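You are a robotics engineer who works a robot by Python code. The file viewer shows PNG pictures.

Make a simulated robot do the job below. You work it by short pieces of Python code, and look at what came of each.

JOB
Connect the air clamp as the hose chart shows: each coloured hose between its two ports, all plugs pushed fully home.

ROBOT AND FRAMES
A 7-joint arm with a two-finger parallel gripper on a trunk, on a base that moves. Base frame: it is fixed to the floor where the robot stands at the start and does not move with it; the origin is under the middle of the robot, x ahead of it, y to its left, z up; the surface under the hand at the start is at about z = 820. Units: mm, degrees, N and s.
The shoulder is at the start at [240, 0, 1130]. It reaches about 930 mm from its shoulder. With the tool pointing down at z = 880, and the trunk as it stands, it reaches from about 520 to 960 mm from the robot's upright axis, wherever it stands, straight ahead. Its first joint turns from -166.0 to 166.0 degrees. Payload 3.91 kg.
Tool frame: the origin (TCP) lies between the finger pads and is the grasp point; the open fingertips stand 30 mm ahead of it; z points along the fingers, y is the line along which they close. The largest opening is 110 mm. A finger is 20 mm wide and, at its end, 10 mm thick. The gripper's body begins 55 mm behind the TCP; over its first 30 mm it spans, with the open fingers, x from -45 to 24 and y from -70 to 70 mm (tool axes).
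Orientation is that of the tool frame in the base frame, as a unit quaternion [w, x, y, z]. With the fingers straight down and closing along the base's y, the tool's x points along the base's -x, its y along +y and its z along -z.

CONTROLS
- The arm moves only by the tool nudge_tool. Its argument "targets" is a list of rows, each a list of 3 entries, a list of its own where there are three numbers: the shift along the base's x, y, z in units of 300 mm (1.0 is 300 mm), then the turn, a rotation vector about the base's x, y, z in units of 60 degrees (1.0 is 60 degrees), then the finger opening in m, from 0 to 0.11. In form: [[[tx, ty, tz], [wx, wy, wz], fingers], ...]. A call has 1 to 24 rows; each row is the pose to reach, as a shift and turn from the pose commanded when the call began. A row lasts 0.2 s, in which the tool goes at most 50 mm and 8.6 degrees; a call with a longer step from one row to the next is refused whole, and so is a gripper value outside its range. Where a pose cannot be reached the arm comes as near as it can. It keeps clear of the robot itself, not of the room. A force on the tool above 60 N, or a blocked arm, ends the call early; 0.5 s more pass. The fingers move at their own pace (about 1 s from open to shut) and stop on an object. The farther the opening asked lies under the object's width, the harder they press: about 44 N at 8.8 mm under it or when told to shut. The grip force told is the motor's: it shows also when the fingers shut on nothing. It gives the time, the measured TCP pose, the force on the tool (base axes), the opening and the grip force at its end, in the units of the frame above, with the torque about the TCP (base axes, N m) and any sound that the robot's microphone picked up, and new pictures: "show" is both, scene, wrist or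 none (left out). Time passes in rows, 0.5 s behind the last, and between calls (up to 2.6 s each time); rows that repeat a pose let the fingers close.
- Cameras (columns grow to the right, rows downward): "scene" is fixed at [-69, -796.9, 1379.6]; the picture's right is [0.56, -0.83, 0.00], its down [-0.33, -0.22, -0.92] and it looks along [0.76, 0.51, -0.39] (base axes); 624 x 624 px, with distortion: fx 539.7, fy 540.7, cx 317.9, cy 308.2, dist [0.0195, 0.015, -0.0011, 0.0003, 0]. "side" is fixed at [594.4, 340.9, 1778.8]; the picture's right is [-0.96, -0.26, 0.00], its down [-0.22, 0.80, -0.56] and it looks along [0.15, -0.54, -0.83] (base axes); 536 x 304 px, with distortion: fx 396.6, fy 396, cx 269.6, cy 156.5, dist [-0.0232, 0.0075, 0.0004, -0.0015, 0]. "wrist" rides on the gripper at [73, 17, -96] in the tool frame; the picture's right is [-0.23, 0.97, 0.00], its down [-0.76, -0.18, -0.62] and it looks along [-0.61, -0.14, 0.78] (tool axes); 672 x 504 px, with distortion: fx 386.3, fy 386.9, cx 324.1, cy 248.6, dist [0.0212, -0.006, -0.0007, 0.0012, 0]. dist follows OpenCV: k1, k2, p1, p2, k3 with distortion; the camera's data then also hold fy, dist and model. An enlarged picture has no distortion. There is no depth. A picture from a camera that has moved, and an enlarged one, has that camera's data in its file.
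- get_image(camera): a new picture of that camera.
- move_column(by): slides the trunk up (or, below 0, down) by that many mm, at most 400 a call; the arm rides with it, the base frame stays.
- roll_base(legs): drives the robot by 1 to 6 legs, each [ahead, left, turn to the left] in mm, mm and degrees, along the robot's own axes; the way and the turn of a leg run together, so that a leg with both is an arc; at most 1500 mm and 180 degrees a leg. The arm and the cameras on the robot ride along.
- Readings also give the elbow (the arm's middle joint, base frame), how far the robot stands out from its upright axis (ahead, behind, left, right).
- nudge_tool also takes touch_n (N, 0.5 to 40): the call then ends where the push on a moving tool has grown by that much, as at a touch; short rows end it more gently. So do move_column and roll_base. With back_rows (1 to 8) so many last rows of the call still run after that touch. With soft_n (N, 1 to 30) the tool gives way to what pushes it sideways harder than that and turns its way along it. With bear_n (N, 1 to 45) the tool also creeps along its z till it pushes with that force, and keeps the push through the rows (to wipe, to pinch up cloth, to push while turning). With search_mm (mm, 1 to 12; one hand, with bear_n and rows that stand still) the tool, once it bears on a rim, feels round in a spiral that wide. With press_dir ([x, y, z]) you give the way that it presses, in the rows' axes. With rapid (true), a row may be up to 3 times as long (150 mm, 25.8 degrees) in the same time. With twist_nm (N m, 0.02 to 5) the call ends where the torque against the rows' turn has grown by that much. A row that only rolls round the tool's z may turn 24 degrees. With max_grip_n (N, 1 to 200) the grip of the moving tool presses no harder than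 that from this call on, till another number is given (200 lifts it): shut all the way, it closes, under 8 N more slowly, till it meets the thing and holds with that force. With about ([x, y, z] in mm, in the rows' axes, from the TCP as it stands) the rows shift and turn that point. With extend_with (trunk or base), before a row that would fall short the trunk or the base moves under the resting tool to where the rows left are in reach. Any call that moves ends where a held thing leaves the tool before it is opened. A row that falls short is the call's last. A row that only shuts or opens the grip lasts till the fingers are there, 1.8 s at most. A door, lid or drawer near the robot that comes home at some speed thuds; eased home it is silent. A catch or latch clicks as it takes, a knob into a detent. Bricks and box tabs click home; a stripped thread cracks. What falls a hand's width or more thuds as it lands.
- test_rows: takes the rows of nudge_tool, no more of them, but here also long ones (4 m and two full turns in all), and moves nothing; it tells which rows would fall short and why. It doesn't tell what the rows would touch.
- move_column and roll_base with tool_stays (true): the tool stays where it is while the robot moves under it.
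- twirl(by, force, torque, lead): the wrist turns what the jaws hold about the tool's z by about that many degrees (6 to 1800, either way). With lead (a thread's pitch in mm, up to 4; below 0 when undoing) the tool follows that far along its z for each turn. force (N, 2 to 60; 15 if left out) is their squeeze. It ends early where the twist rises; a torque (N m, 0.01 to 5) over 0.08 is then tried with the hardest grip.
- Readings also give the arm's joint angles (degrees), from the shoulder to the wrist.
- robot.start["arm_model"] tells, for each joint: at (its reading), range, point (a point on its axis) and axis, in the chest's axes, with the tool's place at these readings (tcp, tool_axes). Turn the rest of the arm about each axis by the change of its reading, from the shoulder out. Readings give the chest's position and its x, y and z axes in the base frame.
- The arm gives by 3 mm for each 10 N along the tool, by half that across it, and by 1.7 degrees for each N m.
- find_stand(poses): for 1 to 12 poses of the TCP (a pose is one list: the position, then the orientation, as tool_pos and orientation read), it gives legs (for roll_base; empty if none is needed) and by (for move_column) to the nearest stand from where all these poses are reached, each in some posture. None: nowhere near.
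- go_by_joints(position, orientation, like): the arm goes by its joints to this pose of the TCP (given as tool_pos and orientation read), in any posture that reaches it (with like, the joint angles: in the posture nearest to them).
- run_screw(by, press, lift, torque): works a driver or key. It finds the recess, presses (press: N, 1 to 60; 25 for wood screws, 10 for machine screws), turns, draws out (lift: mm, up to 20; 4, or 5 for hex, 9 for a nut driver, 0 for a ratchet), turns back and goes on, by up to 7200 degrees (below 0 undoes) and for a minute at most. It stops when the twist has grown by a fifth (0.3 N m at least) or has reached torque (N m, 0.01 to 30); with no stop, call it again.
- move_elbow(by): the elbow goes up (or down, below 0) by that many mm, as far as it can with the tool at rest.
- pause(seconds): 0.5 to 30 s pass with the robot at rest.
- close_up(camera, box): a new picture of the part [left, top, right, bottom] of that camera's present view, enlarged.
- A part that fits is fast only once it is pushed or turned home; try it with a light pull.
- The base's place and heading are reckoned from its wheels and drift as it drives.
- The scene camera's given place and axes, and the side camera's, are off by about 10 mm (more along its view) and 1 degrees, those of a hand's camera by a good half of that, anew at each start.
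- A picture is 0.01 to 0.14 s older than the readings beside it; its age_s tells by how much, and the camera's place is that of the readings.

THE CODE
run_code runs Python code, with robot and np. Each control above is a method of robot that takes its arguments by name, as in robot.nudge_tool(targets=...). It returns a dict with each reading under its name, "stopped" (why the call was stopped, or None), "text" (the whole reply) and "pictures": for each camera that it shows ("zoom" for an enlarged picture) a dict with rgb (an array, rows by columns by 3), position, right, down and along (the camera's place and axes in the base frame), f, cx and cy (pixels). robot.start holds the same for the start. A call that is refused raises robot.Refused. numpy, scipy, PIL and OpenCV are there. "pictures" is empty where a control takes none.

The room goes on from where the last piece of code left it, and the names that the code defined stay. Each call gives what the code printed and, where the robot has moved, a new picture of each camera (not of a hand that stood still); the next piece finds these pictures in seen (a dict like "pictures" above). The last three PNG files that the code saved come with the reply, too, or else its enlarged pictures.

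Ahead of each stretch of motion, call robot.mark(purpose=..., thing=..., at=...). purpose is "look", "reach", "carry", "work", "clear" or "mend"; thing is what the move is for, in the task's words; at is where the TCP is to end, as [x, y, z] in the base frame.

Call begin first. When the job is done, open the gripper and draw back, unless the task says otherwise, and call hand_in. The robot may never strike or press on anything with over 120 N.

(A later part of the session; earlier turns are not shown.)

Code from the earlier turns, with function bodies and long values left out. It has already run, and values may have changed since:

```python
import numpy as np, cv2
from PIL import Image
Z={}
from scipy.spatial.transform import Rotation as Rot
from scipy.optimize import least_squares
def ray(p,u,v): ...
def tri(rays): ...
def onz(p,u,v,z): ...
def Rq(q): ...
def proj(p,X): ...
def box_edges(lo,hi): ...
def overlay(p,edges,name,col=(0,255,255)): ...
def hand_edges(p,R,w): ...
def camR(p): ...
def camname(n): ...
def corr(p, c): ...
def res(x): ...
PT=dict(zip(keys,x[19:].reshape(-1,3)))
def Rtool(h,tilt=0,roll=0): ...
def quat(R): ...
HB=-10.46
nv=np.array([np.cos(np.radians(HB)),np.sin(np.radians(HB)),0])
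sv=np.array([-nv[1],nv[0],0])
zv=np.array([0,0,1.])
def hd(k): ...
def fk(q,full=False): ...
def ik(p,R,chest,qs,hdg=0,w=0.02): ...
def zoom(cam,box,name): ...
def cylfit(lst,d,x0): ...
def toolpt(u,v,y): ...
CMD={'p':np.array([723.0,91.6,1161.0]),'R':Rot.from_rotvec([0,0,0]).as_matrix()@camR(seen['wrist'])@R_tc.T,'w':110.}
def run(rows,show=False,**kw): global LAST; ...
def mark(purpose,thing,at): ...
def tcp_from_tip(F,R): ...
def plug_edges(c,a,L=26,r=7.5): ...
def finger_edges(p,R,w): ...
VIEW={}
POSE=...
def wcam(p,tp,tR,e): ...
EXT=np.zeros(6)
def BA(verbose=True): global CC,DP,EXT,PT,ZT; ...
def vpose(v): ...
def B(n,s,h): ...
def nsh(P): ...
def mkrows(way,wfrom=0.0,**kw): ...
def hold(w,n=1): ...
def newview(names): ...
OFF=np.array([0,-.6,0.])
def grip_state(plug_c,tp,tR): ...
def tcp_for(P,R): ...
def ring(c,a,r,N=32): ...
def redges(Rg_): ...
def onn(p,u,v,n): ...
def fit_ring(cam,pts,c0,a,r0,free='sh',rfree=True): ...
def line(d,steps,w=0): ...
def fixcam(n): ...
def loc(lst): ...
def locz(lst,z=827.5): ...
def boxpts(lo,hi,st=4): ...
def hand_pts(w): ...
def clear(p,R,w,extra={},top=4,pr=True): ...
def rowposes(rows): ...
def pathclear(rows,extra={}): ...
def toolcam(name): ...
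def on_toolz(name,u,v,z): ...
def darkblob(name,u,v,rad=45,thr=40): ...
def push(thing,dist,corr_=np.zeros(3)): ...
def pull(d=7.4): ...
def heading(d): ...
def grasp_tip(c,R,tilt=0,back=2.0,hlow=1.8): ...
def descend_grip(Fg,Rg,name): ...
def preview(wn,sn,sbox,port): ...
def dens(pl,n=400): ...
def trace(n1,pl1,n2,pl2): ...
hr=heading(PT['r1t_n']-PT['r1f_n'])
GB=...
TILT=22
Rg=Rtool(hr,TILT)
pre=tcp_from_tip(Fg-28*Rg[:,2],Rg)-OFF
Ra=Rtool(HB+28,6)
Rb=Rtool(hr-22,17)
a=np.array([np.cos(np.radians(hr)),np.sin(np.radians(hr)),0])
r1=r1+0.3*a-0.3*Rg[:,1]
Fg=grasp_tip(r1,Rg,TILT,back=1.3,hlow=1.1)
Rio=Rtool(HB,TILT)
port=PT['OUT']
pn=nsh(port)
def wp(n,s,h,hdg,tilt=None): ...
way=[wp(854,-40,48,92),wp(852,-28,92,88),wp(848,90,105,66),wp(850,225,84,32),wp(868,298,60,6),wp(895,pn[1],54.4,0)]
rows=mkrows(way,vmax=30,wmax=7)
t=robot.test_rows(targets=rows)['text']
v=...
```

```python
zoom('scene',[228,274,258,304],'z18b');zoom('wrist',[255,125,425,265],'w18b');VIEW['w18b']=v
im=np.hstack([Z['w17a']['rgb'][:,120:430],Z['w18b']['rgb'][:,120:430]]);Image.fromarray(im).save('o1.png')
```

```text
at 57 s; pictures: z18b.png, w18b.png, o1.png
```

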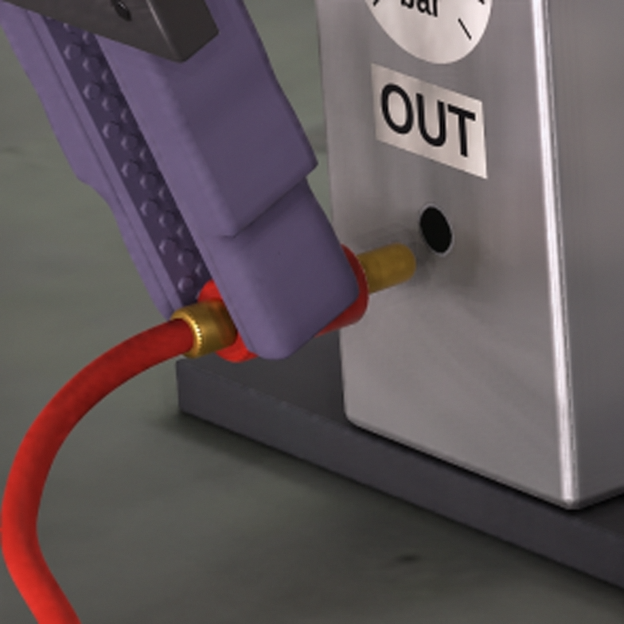

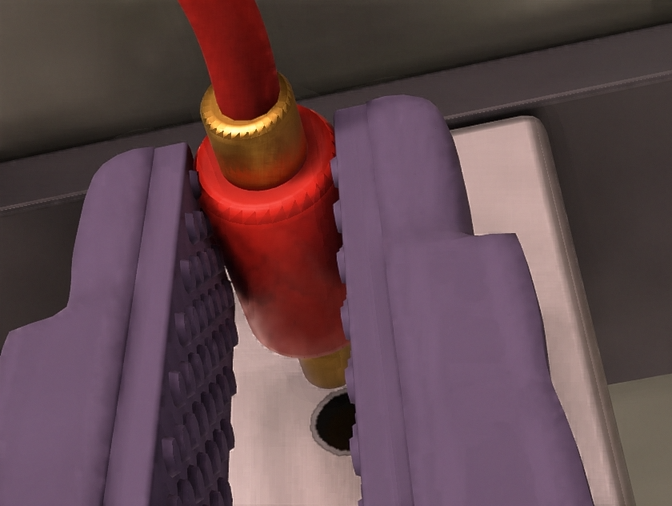

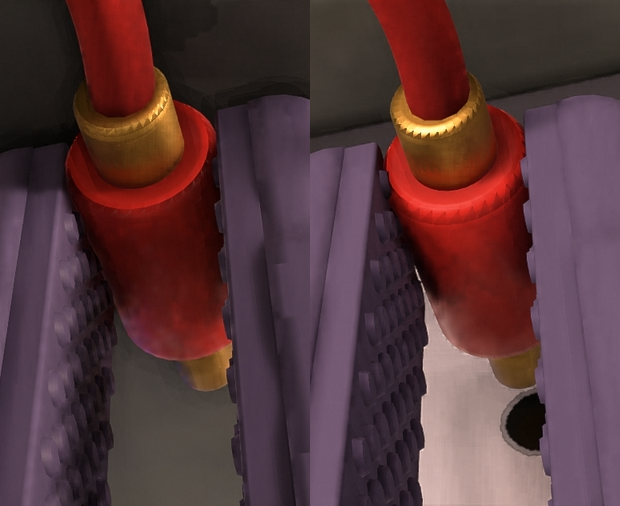

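```python
tp,tR=vpose(v);W=wcam(Z['w18b'],tp,tR,EXT);Sc=fixcam('z18b')
print('port proj',proj(Sc,PT['OUT']),proj(W,PT['OUT']))
def fitplug(lst,x0):
    def f(x):
        c=B(*x[:3]);a=np.cos(np.radians(x[4]))*(np.cos(np.radians(x[3]))*nv+np.sin(np.radians(x[3]))*sv)+np.sin(np.radians(x[4]))*zv
        return np.concatenate([(proj(cam,c+t*a)[0]-uv)*np.linalg.norm(c-cam['position'])/cam['f'] for cam,t,uv in lst])
    s=least_squares(f,x0);x=s.x
    a=np.cos(np.radians(x[4]))*(np.cos(np.radians(x[3]))*nv+np.sin(np.radians(x[3]))*sv)+np.sin(np.radians(x[4]))*zv
    print('fit',x,'res',np.round(s.fun,2).tolist());return B(*x[:3]),a
c,a=fitplug([(Sc,-20,(188,334)),(Sc,25.3,(406,261)),(W,-20,(246,105)),(W,25.3,(324,364)),(W,-12,(266,163))],[897,305,52,0,0])
print(tR.T@(c-tp),tR.T@a)
E=plug_edges(c,a,L=24.5)+redges(ring(PT['OUT'],nv,4.4))
overlay(W,E,'o1');overlay(Sc,E+finger_edges(tp,tR,13),'o2')
```

```text
port proj [[436.3 231.3]] [[345.4 420.1]]
fit [899.6 304.3  51.   -1.3   0.5] res [0.32, -0.15, -0.31, 0.17, 0.23, -0.04, -0.1, 0.23, -0.15, -0.13]
[-4.1 -0.5 32.7] [-0.9 -0.   0.4]
at 57 s; pictures: o1.png, o2.png
```

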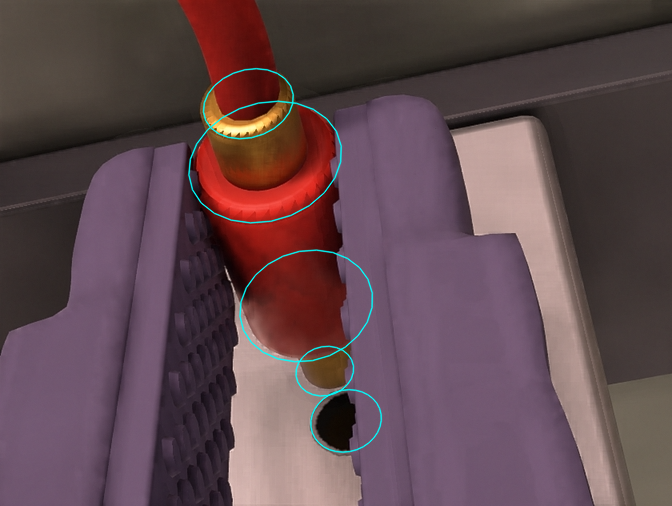

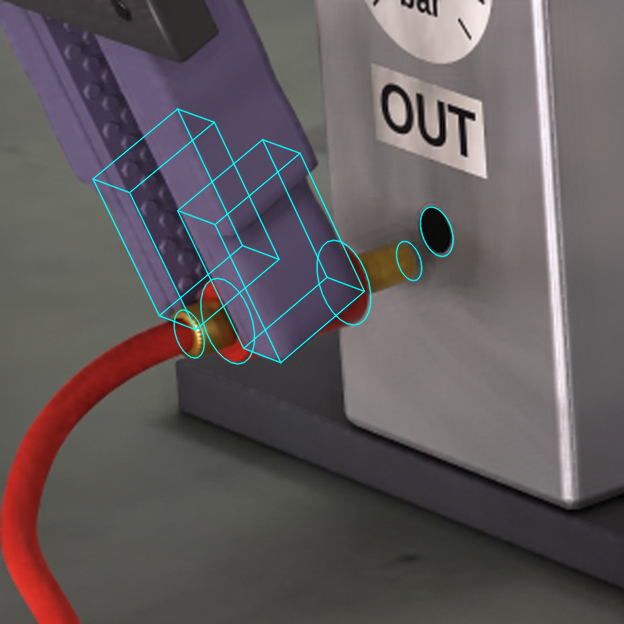

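```python
INH=tR.T@(c-tp)
cor=3.3*zv+0.7*sv
mark('work','red hose, push plug into OUT',CMD['p']+20.5*nv+cor)
rows=[[[float(x) for x in (nv*s+cor*k)/300],[0.,0.,0.],0.] for s,k in ((1.5,.8),(4,1),(7.5,1),(11,1),(14.5,1))]
p=CMD['p'].copy();r=run(rows,touch_n=6);print(nsh(np.array(r['tool_pos']))-nsh(p))
zoom('scene',[230,272,260,302],'z19b');zoom('wrist',[255,125,425,265],'w19b');v=newview(['w19b'])
```

```text
t 59.1 stop stopped in row 5: the force on the tool changed by as much as was asked; the commanded pose now lies on the row's line, as far along as the tool got pos [936.3 137.2 903.5] err [-2.2 -0.7  0.5] [-0.1 -0.3  0.4] F [0.6, -0.2, -0.5] T [0.01, -0.01, 0.08] w 13.0 44.4 q [-70.8, 91.7, 96.5, 88.0, -88.9, -61.5, -7.9]
    ["joints allow a turn about the tool's z of: [180.0, -160.0]", "stopped in row 5: the force on the tool changed by as much as was asked; the commanded pose now lies on the row's line, as far along as the tool got"]
[12.5 -0.4  3.8]
at 59 s; pictures: scene, wrist, side, z19b.png, w19b.png
```

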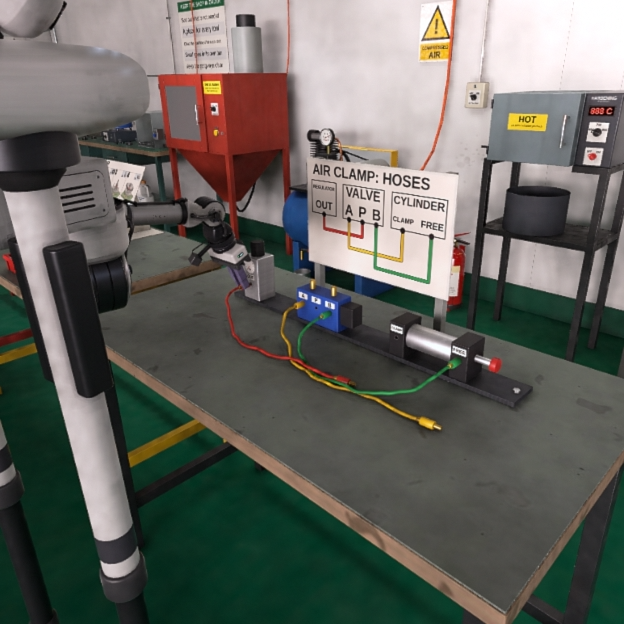

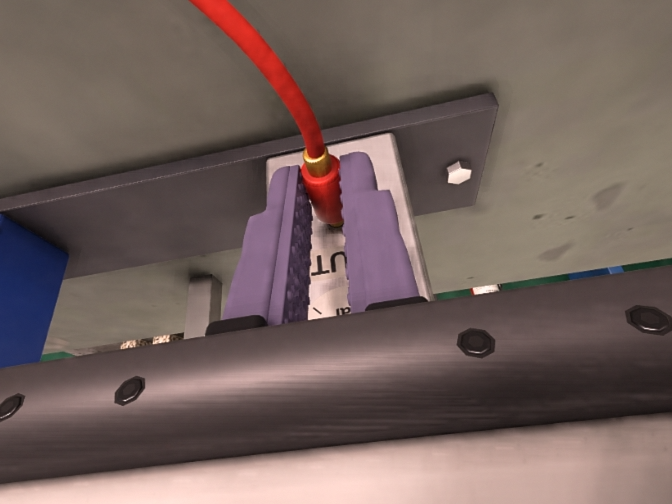

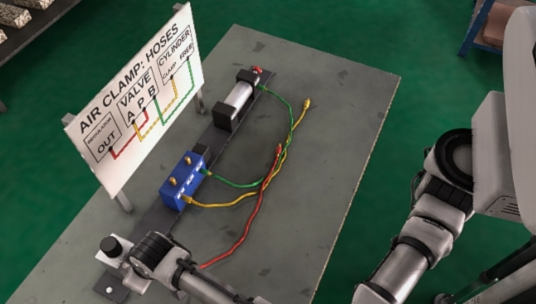

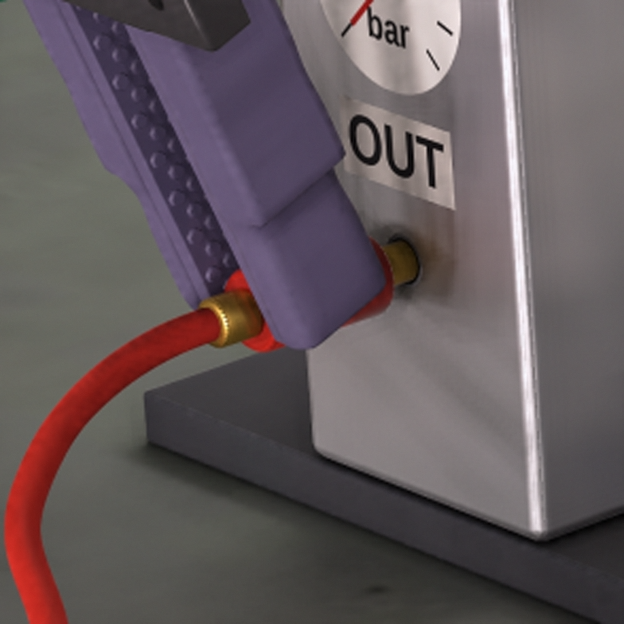

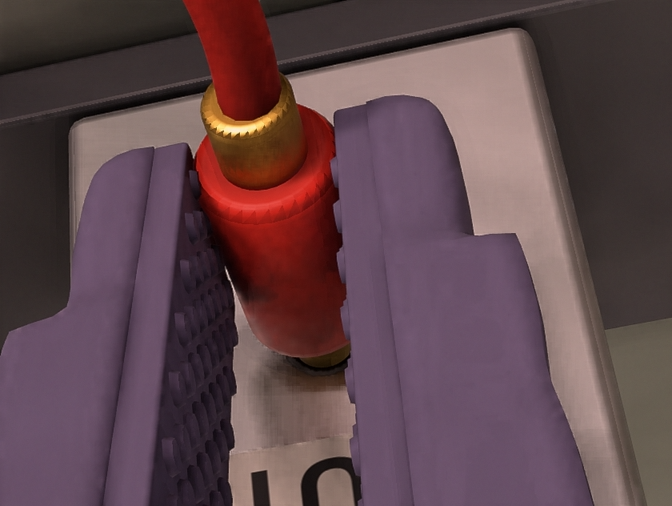

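```python
CMD['p']=p+cor+13.0*nv;CMD['R']=Rio.copy()
POSE[v]=(CMD['p']+OFF,Rio.copy())
p1=CMD['p'].copy()
r=run(line(nv,[3,5.5,7.5,9.5,11,12.5]),touch_n=24)
F=np.array(r['force']);print('went',nsh(np.array(r['tool_pos']))-nsh(p1),'F',F@nv,F@sv,F[2])
zoom('scene',[232,271,262,301],'z20b')
if 'snap' in r['text'] and not r['stopped'] and F@nv<-8:
    r=pull(8.0)
    zoom('scene',[232,271,262,301],'z20c')
```

```text
t 60.8 stop None pos [943.8 137.  904.3] err [-5.5  1.1  1.3] [-0.1  0.5 -0.1] F [-11.4, 2.0, -0.7] T [0.13, 0.24, 0.07] w 13.0 44.3 q [-69.0, 91.4, 96.1, 85.5, -89.7, -62.7, -6.5]
    ["joints allow a turn about the tool's z of: [170.0, -160.0]"]
went [6.9 0.  1.3] F -11.573651652084676 -0.10289526810155691 -0.7
at 61 s; pictures: scene, wrist, side, z20b.png
```

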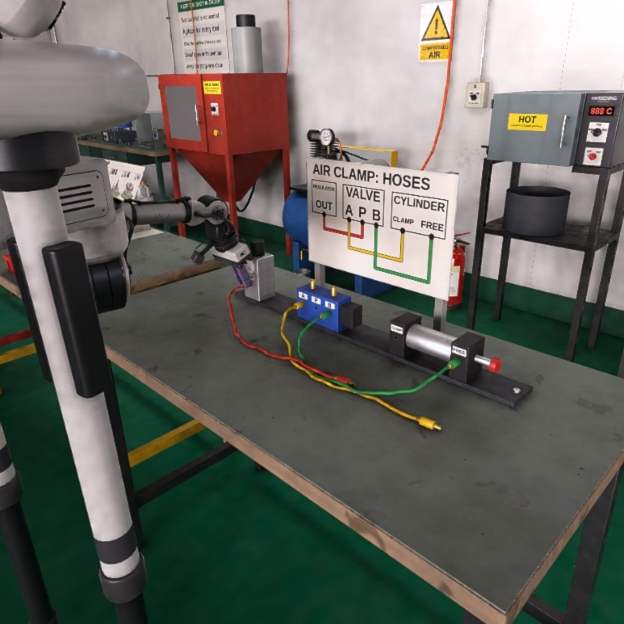

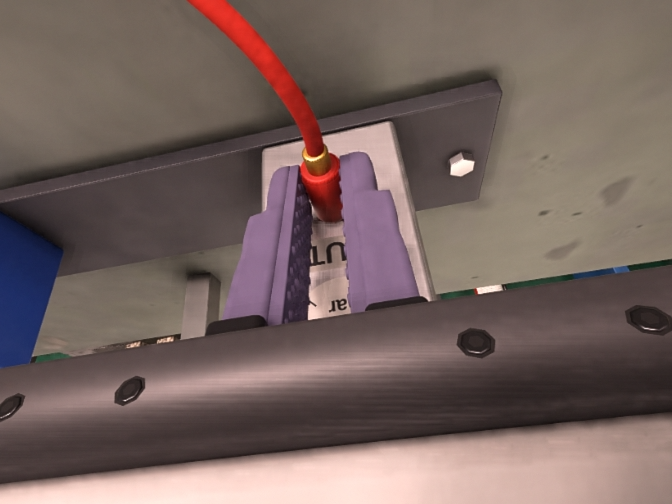

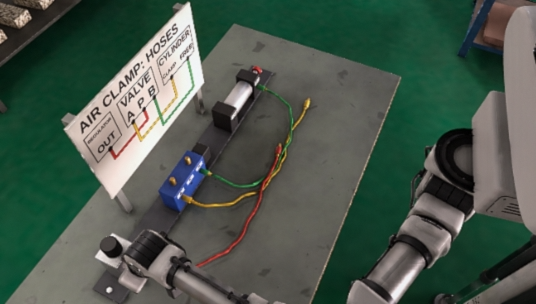

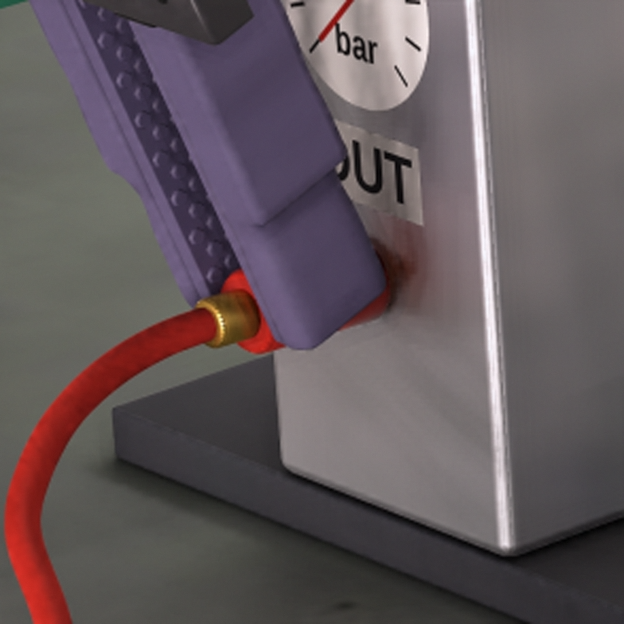

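```python
r=run(line(nv,[1.5,3.0]),touch_n=14)
F=np.array(r['force']);print('went',nsh(np.array(r['tool_pos']))-nsh(p1),'F',F@nv,F@sv,F[2])
zoom('scene',[232,271,262,301],'z20c')
```

```text
t 61.5 stop None pos [946.  135.5 903.1] err [-6.3  0.1  0.1] [-0.   0.6  0. ] F [-13.7, 1.4, 0.4] T [-0.11, 0.33, -0.13] w 13.0 44.2 q [-68.5, 91.3, 96.1, 85.0, -89.6, -62.8, -6.5]
    ["joints allow a turn about the tool's z of: [170.0, -160.0]", 'heard: snap']
went [ 9.3 -1.   0.1] F -13.72650058063108 -1.110487194853943 0.4
at 62 s; pictures: scene, wrist, side, z20c.png
```

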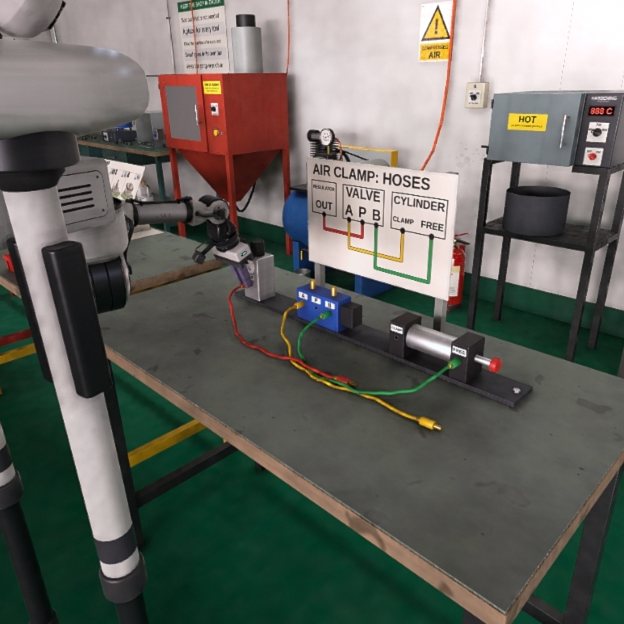

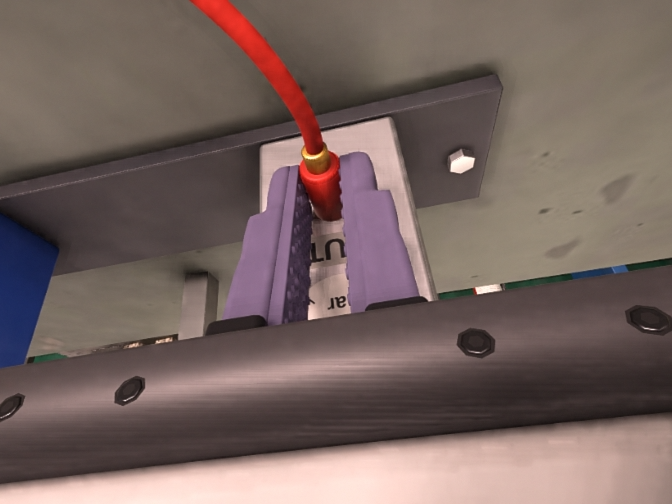

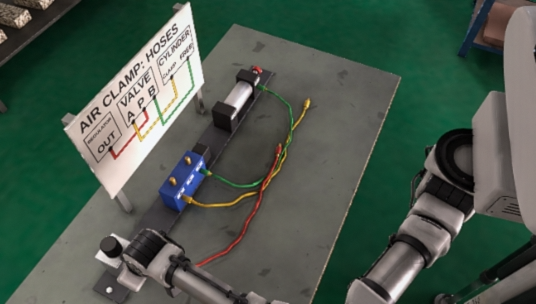

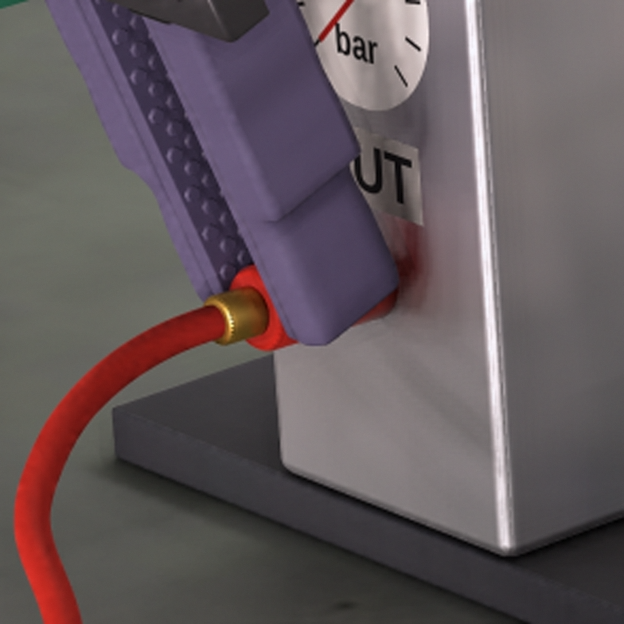

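```python
mark('work','red hose, light pull at OUT',CMD['p']-8*nv)
r=pull(8.0)
zoom('scene',[305,350,385,415],'z21a');zoom('side',[245,125,315,185],'s21a');zoom('scene',[232,271,262,301],'z21b')
```

```text
t 62.5 stop None pos [946.6 136.4 902.8] err [ 2.2 -0.4 -0.2] [ 0.1 -0.6  0.2] F [5.7, 1.2, -0.7] T [0.09, -0.16, 0.09] w 13.0 43.9 q [-69.4, 91.1, 96.0, 86.2, -88.6, -61.6, -7.2]
    ['mean force: [4.94, 1.87, -0.79]', "joints allow a turn about the tool's z of: [180.0, -160.0]"]
pull F n,s,z 4.518409843877064 2.7357763948749265 -0.79
at 63 s; pictures: scene, wrist, side, z21a.png, s21a.png, z21b.png
```

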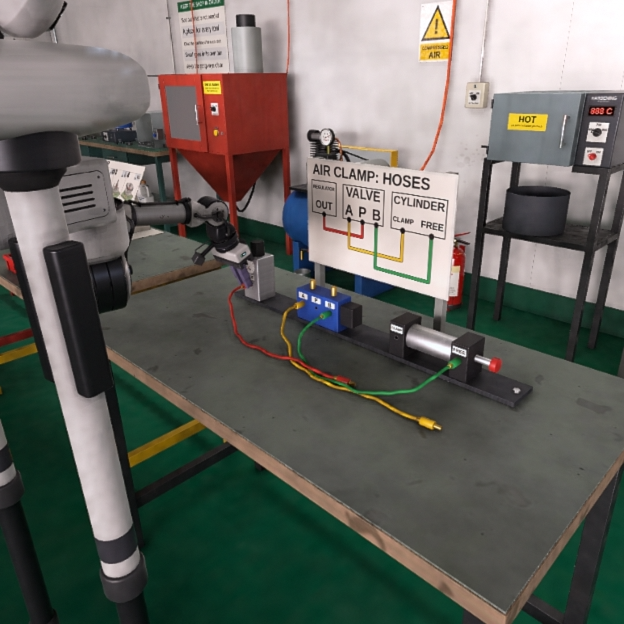

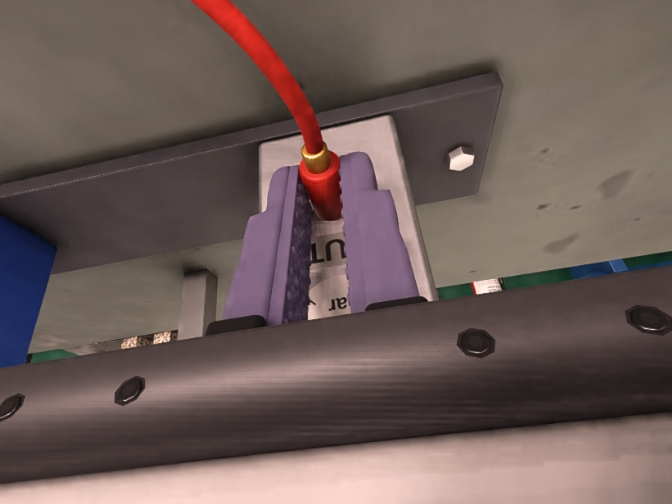

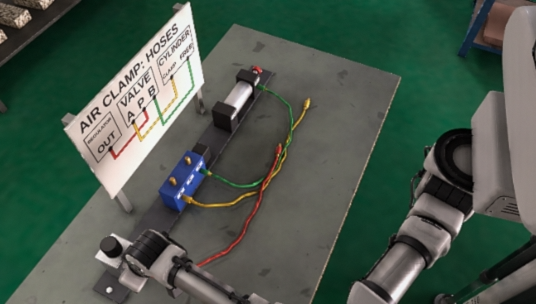

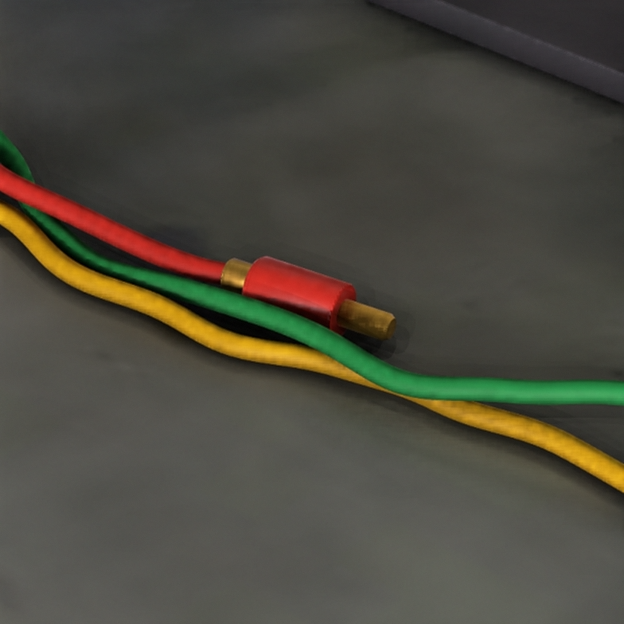

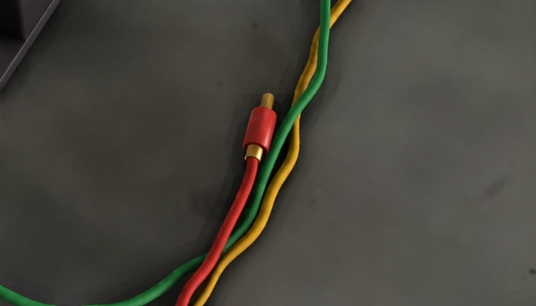

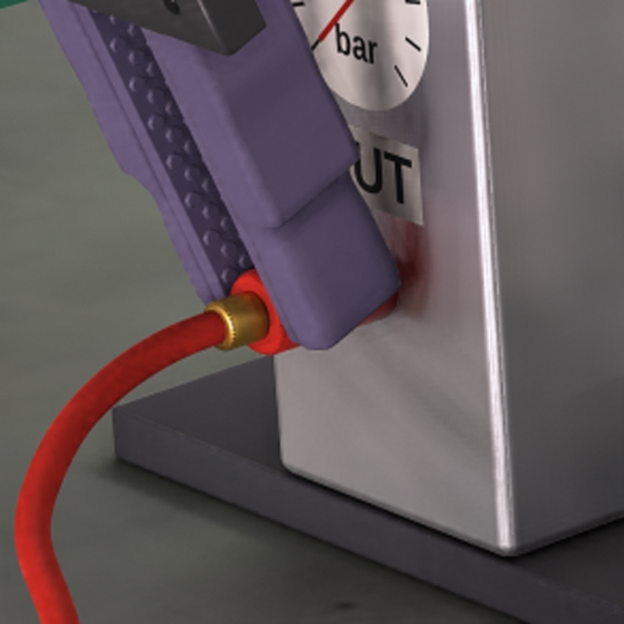

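```python
zoom('scene',[322,365,367,405],'z21c');zoom('side',[262,132,302,167],'s21c')
```

```text
at 63 s; pictures: z21c.png, s21c.png
```

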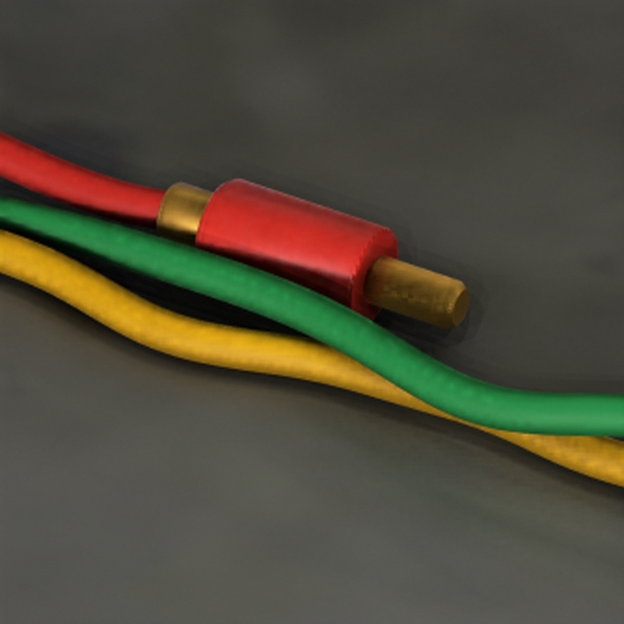

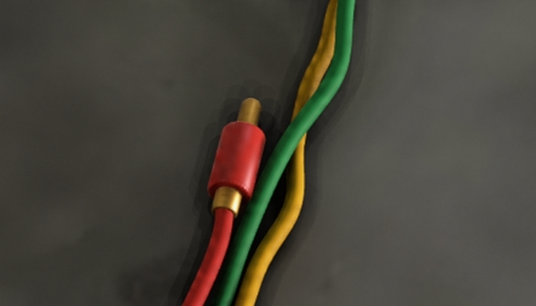

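```python
Sc,Sd=fixcam('z21c'),fixcam('s21c')
c2,a2=fitplug([(Sc,-20,(170,207)),(Sc,25.3,(458,305)),(Sd,-20,(225,207)),(Sd,25.3,(251,104)),(Sc,12,(377,275)),(Sd,-12,(229,190))],[790,-170,7.5,-105,0])
print('green');G=trace('z21c',[(10,211),(80,232),(160,257),(240,287),(310,315),(370,352),(430,389),(490,410),(560,415)],'s21c',[(225,304),(240,250),(258,205),(275,165),(297,128),(322,98),(340,62),(346,10)])
print('yellow');Y=trace('z21c',[(10,251),(80,288),(150,328),(220,346),(300,358),(370,380)],'s21c',[(244,304),(258,266),(282,228),(296,198),(295,165),(300,110),(322,60),(331,10)])
```

```text
fit [ 781.8 -169.     8.2  -75.9   -3.9] res [1.14, 0.11, -0.39, -0.21, 0.18, 0.21, -0.37, 0.23, -0.61, 0.01, 0.31, -0.31]
green
[ 764.5 -127.6    5.5] 0.0
[ 766.7 -139.7    5.9] 0.0
[ 768.  -154.5    7.1] 0.0
[ 769.4 -168.8    7.3] 0.0
[ 769.6 -182.1    8. ] 0.0
[ 768.8 -194.1    7.2] 0.0
[ 766.5 -207.2    7.7] 0.0
[ 766.2 -218.6    9.3] 0.0
[ 768.8 -228.9   11.6] 0.0
yellow
[ 758.8 -133.1    3.5] 0.0
[ 758.6 -147.3    3.1] 0.0
[ 758.1 -161.6    2.5] 0.0
[ 761.2 -172.3    2.6] 0.0
[ 766.3 -183.1    2.8] 0.0
[ 770.  -193.     1.6] 0.0
at 63 s; pictures: none, as the robot has not moved
```

```python
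r2=c2.copy();r2[2]=827.5;hr2=heading(a2);a=np.array([np.cos(np.radians(hr2)),np.sin(np.radians(hr2)),0])
mark('clear','red hose plug in OUT',CMD['p']-40*CMD['R'][:,2])
r=run(hold(26))
Rg=Rtool(hr2);lat=-Rg[:,1]   # towards the green hose
print('lat',lat@nv,lat@sv)
Fg=grasp_tip(r2,Rg)
mark('reach','red hose, right plug',tcp_from_tip(Fg,Rg))
land=Fg+40*a-10*lat
pre=tcp_from_tip(land+26*zv,Rg)-OFF
Ra=Rtool(HB-20,14);Rb=Rtool(hr2+10,2)
way=[(CMD['p']-24*CMD['R'][:,2],CMD['R'],26),(tcp_from_tip(B(870,240,100),Ra),Ra,26),(tcp_from_tip(B(812,-130,85),Rb),Rb,26),(pre,Rg,26)]
rows=mkrows(way,vmax=40)
t=robot.test_rows(targets=rows)['text'];print(len(rows),t);pathclear(rows,{'hoses':((800,-10,0),(933,110,63))})
for p_,R_,w_ in rowposes(rows)[:3]: print(nsh(p_+30*R_[:,2]))
if t.startswith('every'):
    r=run(rows)
    zoom('wrist',[190,0,430,220],'w22a');v=newview(['w22a'])
    W=wcam(Z['w22a'],*vpose(v),EXT)
    overlay(W,plug_edges(r2,a,L=24.5),'o1')
    zoom('scene',[232,271,262,301],'z22a')
```

```text
t 63.7 stop None pos [946.6 136.3 902.9] err [ 2.2 -0.5 -0.1] [ 0.  -0.7  0.3] F [-0.4, 0.5, -0.1] T [-0.01, 0.01, 0.05] w 25.9 0.0 q [-69.4, 91.0, 96.0, 86.2, -88.5, -61.6, -7.3]
    ['mean force: [-0.11, 0.49, 0.34]', "joints allow a turn about the tool's z of: [170.0, -170.0]"]
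lat -0.9698663736903368 -0.24363747081423287
20 every row is in reach
[(14.1, 'fing', 'reg'), (23.9, 'fing', 'reg'), (33.0, 'fing', 'reg'), (40.7, 'fing', 'reg'), (50.6, 'fing', 'reg'), (56.1, 'rail', 'knob'), (63.2, 'fing', 'hoses'), (41.9, 'fing', 'hoses'), (33.4, 'fing', 'hoses'), (32.6, 'fing', 'hoses'), (31.6, 'fing', 'hoses'), (30.3, 'fing', 'hoses'), (28.8, 'fing', 'hoses'), (41.4, 'fing', 'hoses'), (69.2, 'fing', 'hoses'), (85.3, 'fing', 'table'), (77.2, 'fing', 'table'), (55.8, 'fing', 'table'), (36.4, 'fing', 'table'), (27.8, 'fing', 'table')]
[909.5 306.5  71.1]
[899.3 302.   84.3]
[888.2 284.9  93.4]
t 68.3 stop None pos [ 750.1 -345.6  876.4] err [-0.4 -0.8 -1.4] [-0.2  0.1  0. ] F [0.1, 0.7, 0.1] T [0.01, -0.01, -0.01] w 25.9 0.0 q [-23.6, 95.9, 100.4, 111.6, -91.8, -78.0, -1.0]
    ["joints allow a turn about the tool's z of: [170.0, -170.0]"]
at 68 s; pictures: scene, wrist, side, w22a.png, o1.png, z22a.png
```

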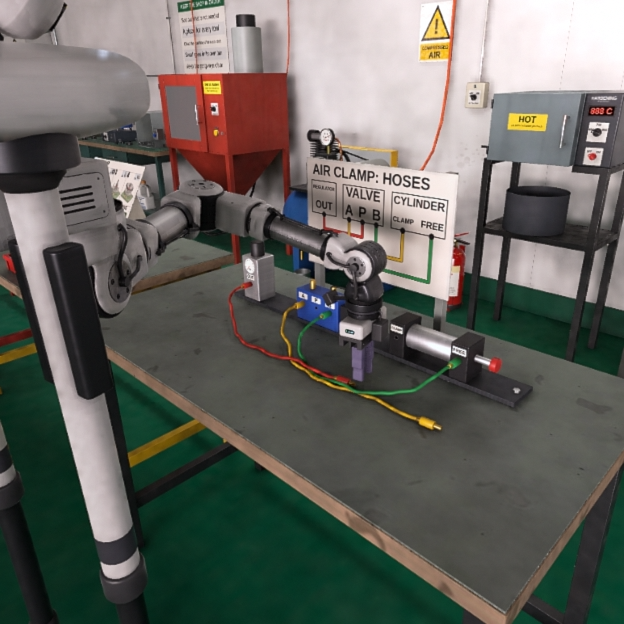

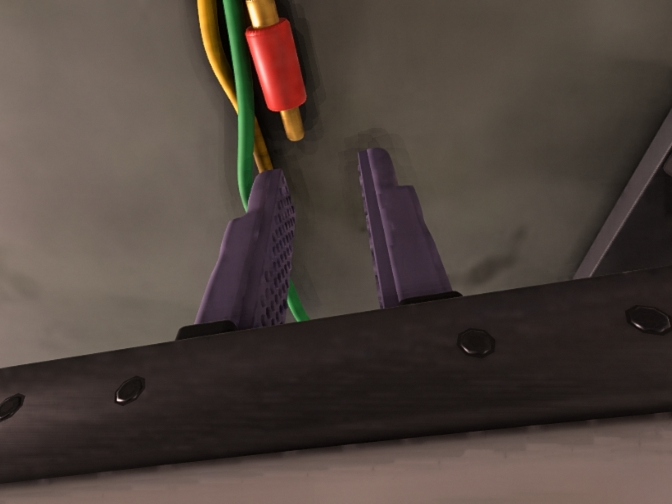

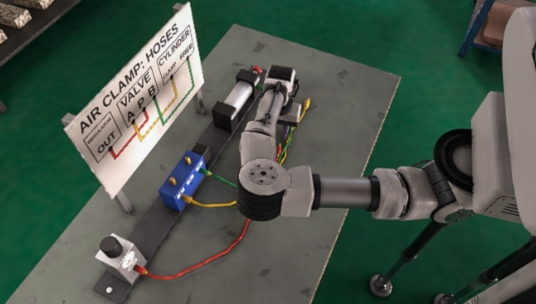

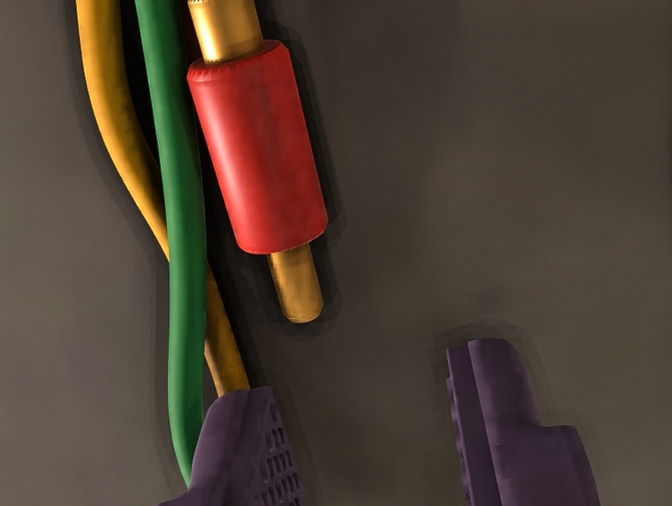

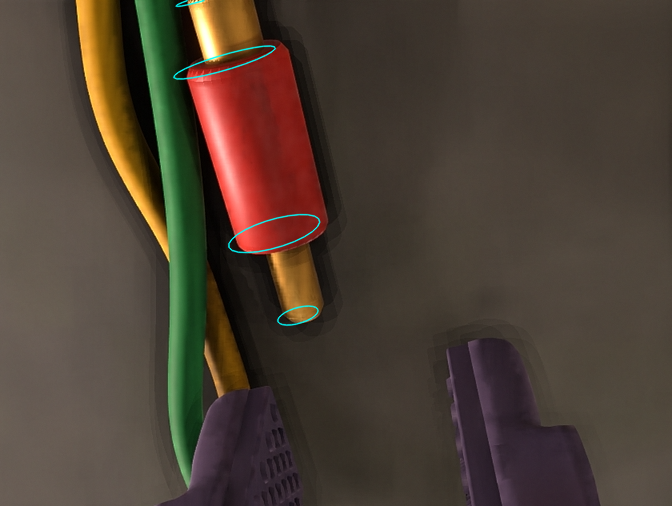

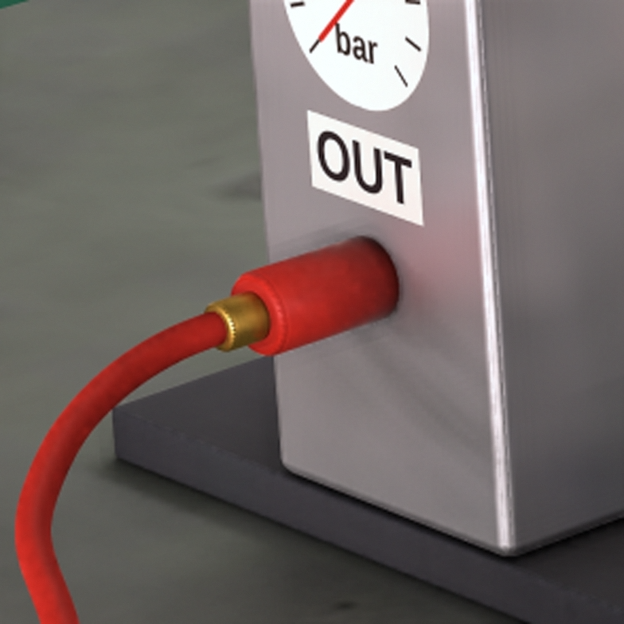

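```python
pr=onz(W,238,58,827.5);pf=onz(W,282,236,827.5);pt=onz(W,303,313,827.5)
print(nsh(pr),nsh(pf),nsh(pt),np.linalg.norm(pf-pr),np.linalg.norm(pt-pf))
r2=(pr+pf)/2;hr2=heading(pt-pr);print(hr2-HB)
Rg=Rtool(hr2);a=-Rg[:,0];lat=-Rg[:,1]
def tl(P): return np.array([(P-r2)@a,(P-r2)@lat,P[2]-820])
print('green',[tl(onz(W,u,vv,827.5)) for u,vv in ((158,10),(170,100),(183,200),(188,300),(186,380),(188,440))])
print('yellow',[tl(onz(W,u,vv,823.5)) for u,vv in ((99,10),(110,100),(140,190),(215,310),(234,380))])
Sd=fixcam('s21c')
print('yellow side',[tl(onz(Sd,u,vv,823.5)) for u,vv in ((296,198),(295,165),(300,110),(311,83),(322,60),(331,10))])
print('now',tl(CMD['p']+OFF+30*CMD['R'][:,2]))
```

```text
[ 780.8 -156.6    7.5] [ 786.1 -181.4    7.5] [ 789.1 -194.1    7.5] 25.334160220488997 13.0604080211048
-77.51694755195442
green [array([-20.4,   9. ,   7.5]), array([-9.4, 11.1,  7.5]), array([ 4.3, 13.8,  7.5]), array([19.8, 18.1,  7.5]), array([33.6, 23.1,  7.5]), array([45.3, 26.6,  7.5])]
yellow [array([-21.7,  18.1,   3.5]), array([-10.6,  20.8,   3.5]), array([ 2.5, 20.9,  3.5]), array([23.8, 15.2,  3.5]), array([37.2, 15.8,  3.5])]
yellow side [array([-7.2, 23.7,  3.5]), array([ 5.9, 20.6,  3.5]), array([28.6, 17.7,  3.5]), array([40.6, 19.1,  3.5]), array([51.1, 20.8,  3.5]), array([72.9, 19.6,  3.5])]
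now [37.3 -9.4 27.8]
at 68 s; pictures: none, as the robot has not moved
```

```python
def TL(t,l,h): return r2+t*a+l*lat+(h-7.5)*zv
pts=[(38.5,-12,20),(39,-12.7,13),(39,-12.7,7),(39,-12.7,2.5),(39,-11,1.6),(38.5,-6.5,1.6),(37,-2.5,1.6),(33,-1.8,1.6),(28,-1.8,1.6),(23,-1.8,1.6),(18,-1.8,1.7),(13,-1.8,1.7),(8,-1.8,1.8),(3,-1.8,1.8),(-.5,-1.6,1.8),(-2,-1.5,1.8)]
rv=np.degrees(Rot.from_matrix(Rg@CMD['R'].T).as_rotvec())/60
rows=[[[float(x) for x in (tcp_from_tip(TL(*q),Rg)-OFF-CMD['p'])/300],[float(x) for x in rv],0.026] for q in pts]
r=run(rows,touch_n=5)
zoom('wrist',[235,105,425,265],'w23a');v=newview(['w23a'])
zoom('scene',[322,362,372,407],'z23a')
overlay(wcam(Z['w23a'],*vpose(v),EXT),plug_edges(r2,a,L=24.5),'o1')
```

```text
t 72.2 stop None pos [ 741.3 -307.3  852.7] err [ 0.1 -1.5  0.9] [-0.2  0.1  0.4] F [-0.4, -0.5, 0.6] T [0.02, 0.01, 0.04] w 25.9 0.0 q [-29.3, 95.0, 103.8, 116.4, -88.4, -75.2, 0.9]
    ["joints allow a turn about the tool's z of: [170.0, -170.0]"]
at 72 s; pictures: scene, wrist, side, w23a.png, z23a.png, o1.png
```

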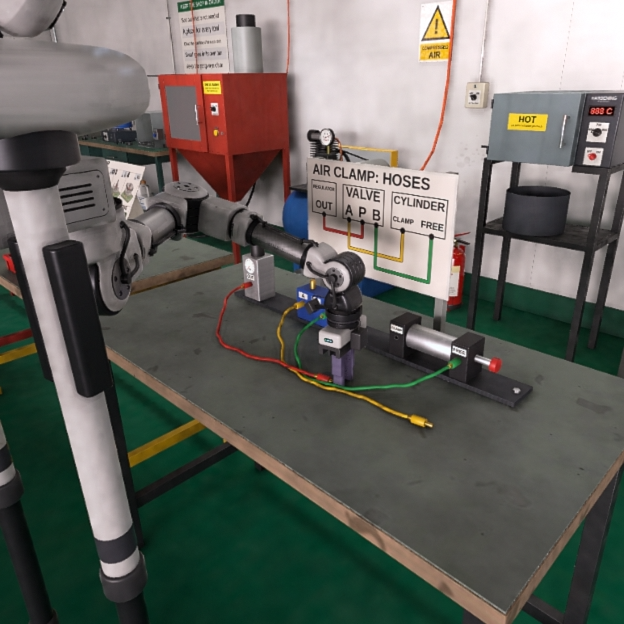

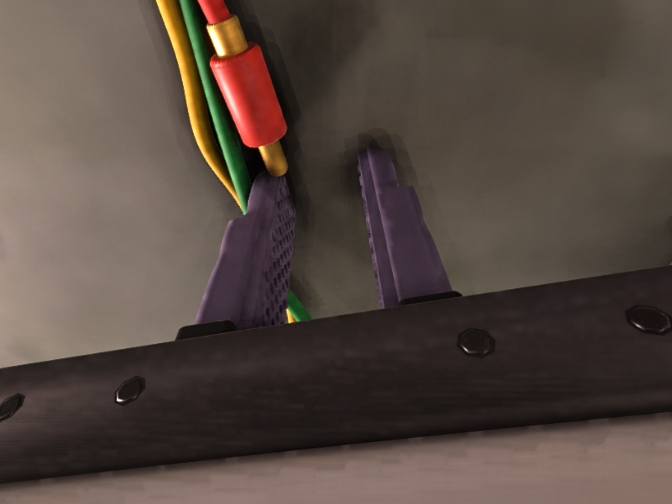

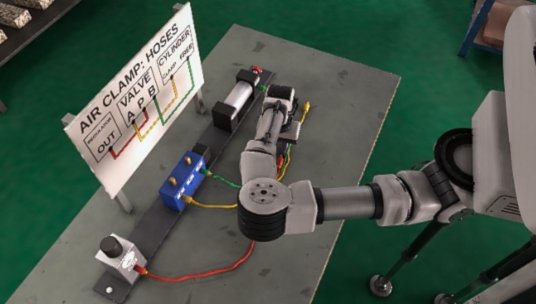

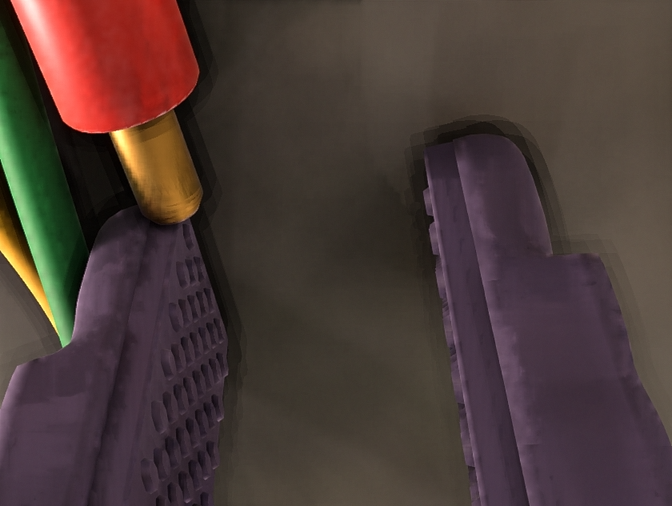

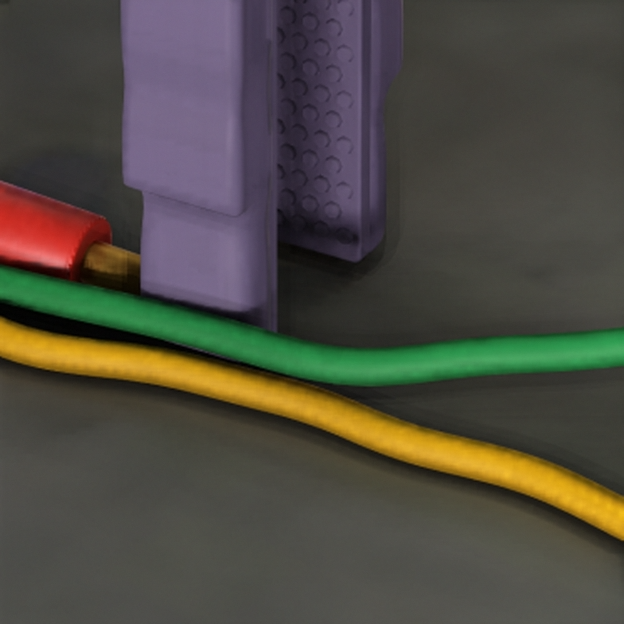

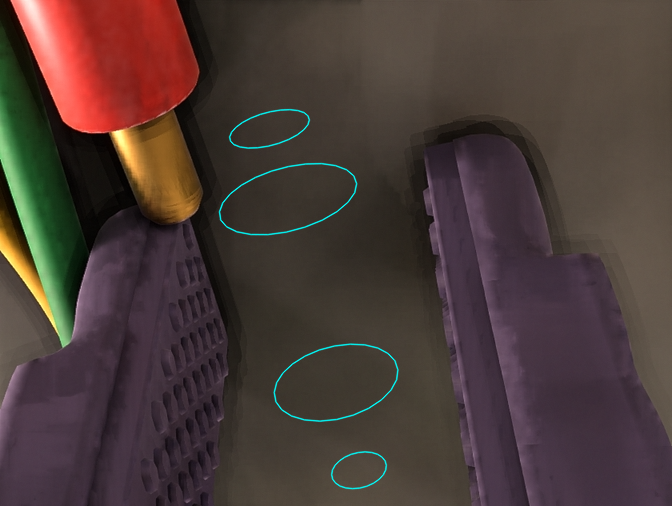

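```python
zoom('wrist',[120,0,400,260],'w23b');VIEW['w23b']=v
zoom('scene',[270,335,360,410],'z23b');zoom('scene',[300,360,345,395],'z23c')
```

```text
at 72 s; pictures: w23b.png, z23b.png, z23c.png
```

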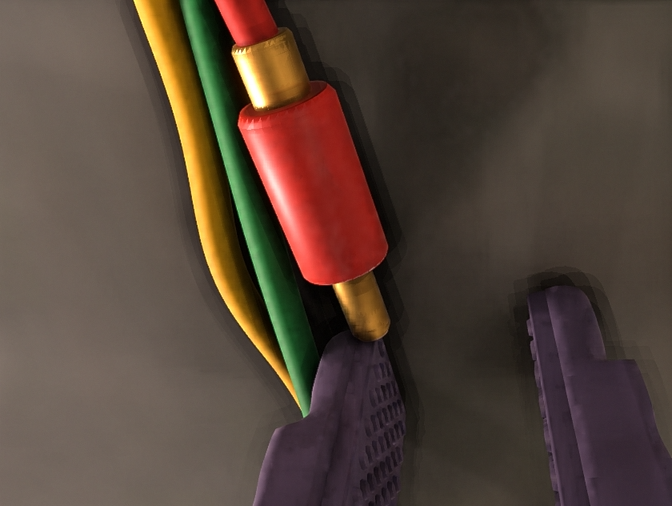

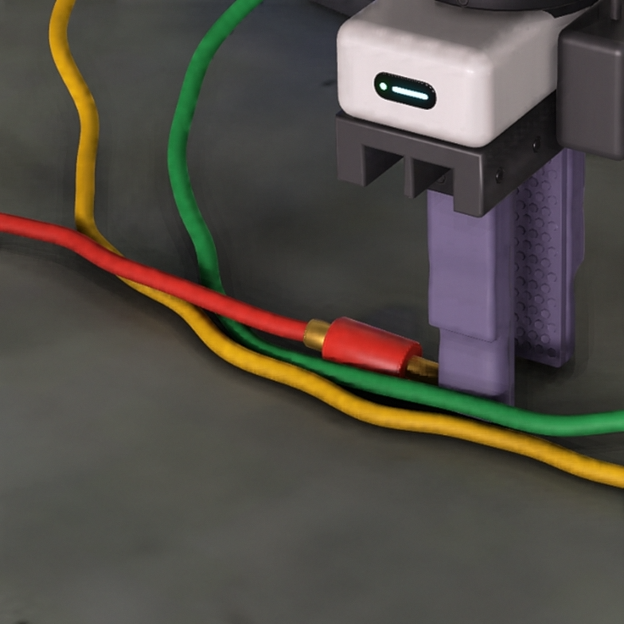

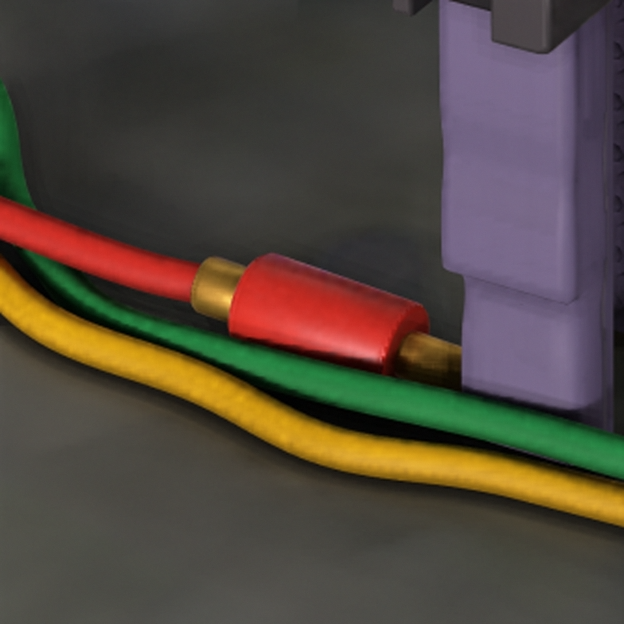

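```python
tp,tR=vpose(v);W=wcam(Z['w23b'],tp,tR,EXT);Sc=fixcam('z23c')
c2,a2=fitplug([(Sc,-20,(206,286)),(Sc,12,(407,354)),(W,-20,(261,41)),(W,-12,(287,106)),(W,12,(347,262)),(W,25.3,(371,328))],[770,-135,9,-75,-5])
E=plug_edges(c2,a2,L=24.5)+finger_edges(tp,tR,26)
overlay(W,E,'o1');overlay(Sc,E,'o2')
def trace2(c1,pl1,c2_,pl2):
    R2=[ray(c2_,*p) for p in dens(pl2)];out=[]
    for p in pl1:
        r1_=ray(c1,*p);best=None
        for r2_ in R2:
            X,e=tri([r1_,r2_]);h=X[2]-820
            if -3<h<70 and (best is None or e[0]<best[1]): best=(X,e[0])
        out.append((best[0],best[1]))
    return out
hr2=heading(a2);r2=c2.copy();r2[2]=827.5;Rg=Rtool(hr2);a=-Rg[:,0];lat=-Rg[:,1]
print('hand tip',tl(tp+30*tR[:,2]),hr2-heading(-tR[:,0]))
for nm,l1,l2 in (('green',[(199,5),(214,70),(235,160),(262,250),(290,330),(305,375)],[(20,255),(80,298),(150,333),(250,366),(350,391),(450,416),(550,441),(620,460)]),('yellow',[(153,5),(175,80),(202,180),(226,270),(262,330)],[(5,290),(70,337),(150,365),(230,398),(300,434),(380,457),(480,470),(620,503)])):
    print(nm,[(tl(X),round(e,1)) for X,e in trace2(W,l1,Sc,l2)])
```

```text
fit [ 761.9 -133.9    7.2  -75.2   -3.1] res [1.28, 0.25, -0.18, -0.53, -0.04, 0.44, -0.39, -0.21, -0.44, -0.74, 0.08, -0.2]
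hand tip [ 37.6 -13.4   1.8] 2.0422300154507127
green [(array([-26. ,   7.8,   2.7]), np.float64(0.0)), (array([-18.1,   9.2,   3.1]), np.float64(0.0)), (array([-6.2, 11.4,  4.4]), np.float64(0.0)), (array([ 7.6, 12.7,  5.7]), np.float64(0.0)), (array([21.7, 13.6,  6.8]), np.float64(0.0)), (array([30.5, 14.3,  7.4]), np.float64(0.0))]
yellow [(array([-27.6,  14.2,   2. ]), np.float64(0.0)), (array([-18.4,  15.6,   2.4]), np.float64(0.0)), (array([-4.4, 18.4,  2.3]), np.float64(0.0)), (array([10.4, 21.5,  2.1]), np.float64(0.0)), (array([22.5, 20.3,  1.9]), np.float64(0.0))]
at 72 s; pictures: o1.png, o2.png
```

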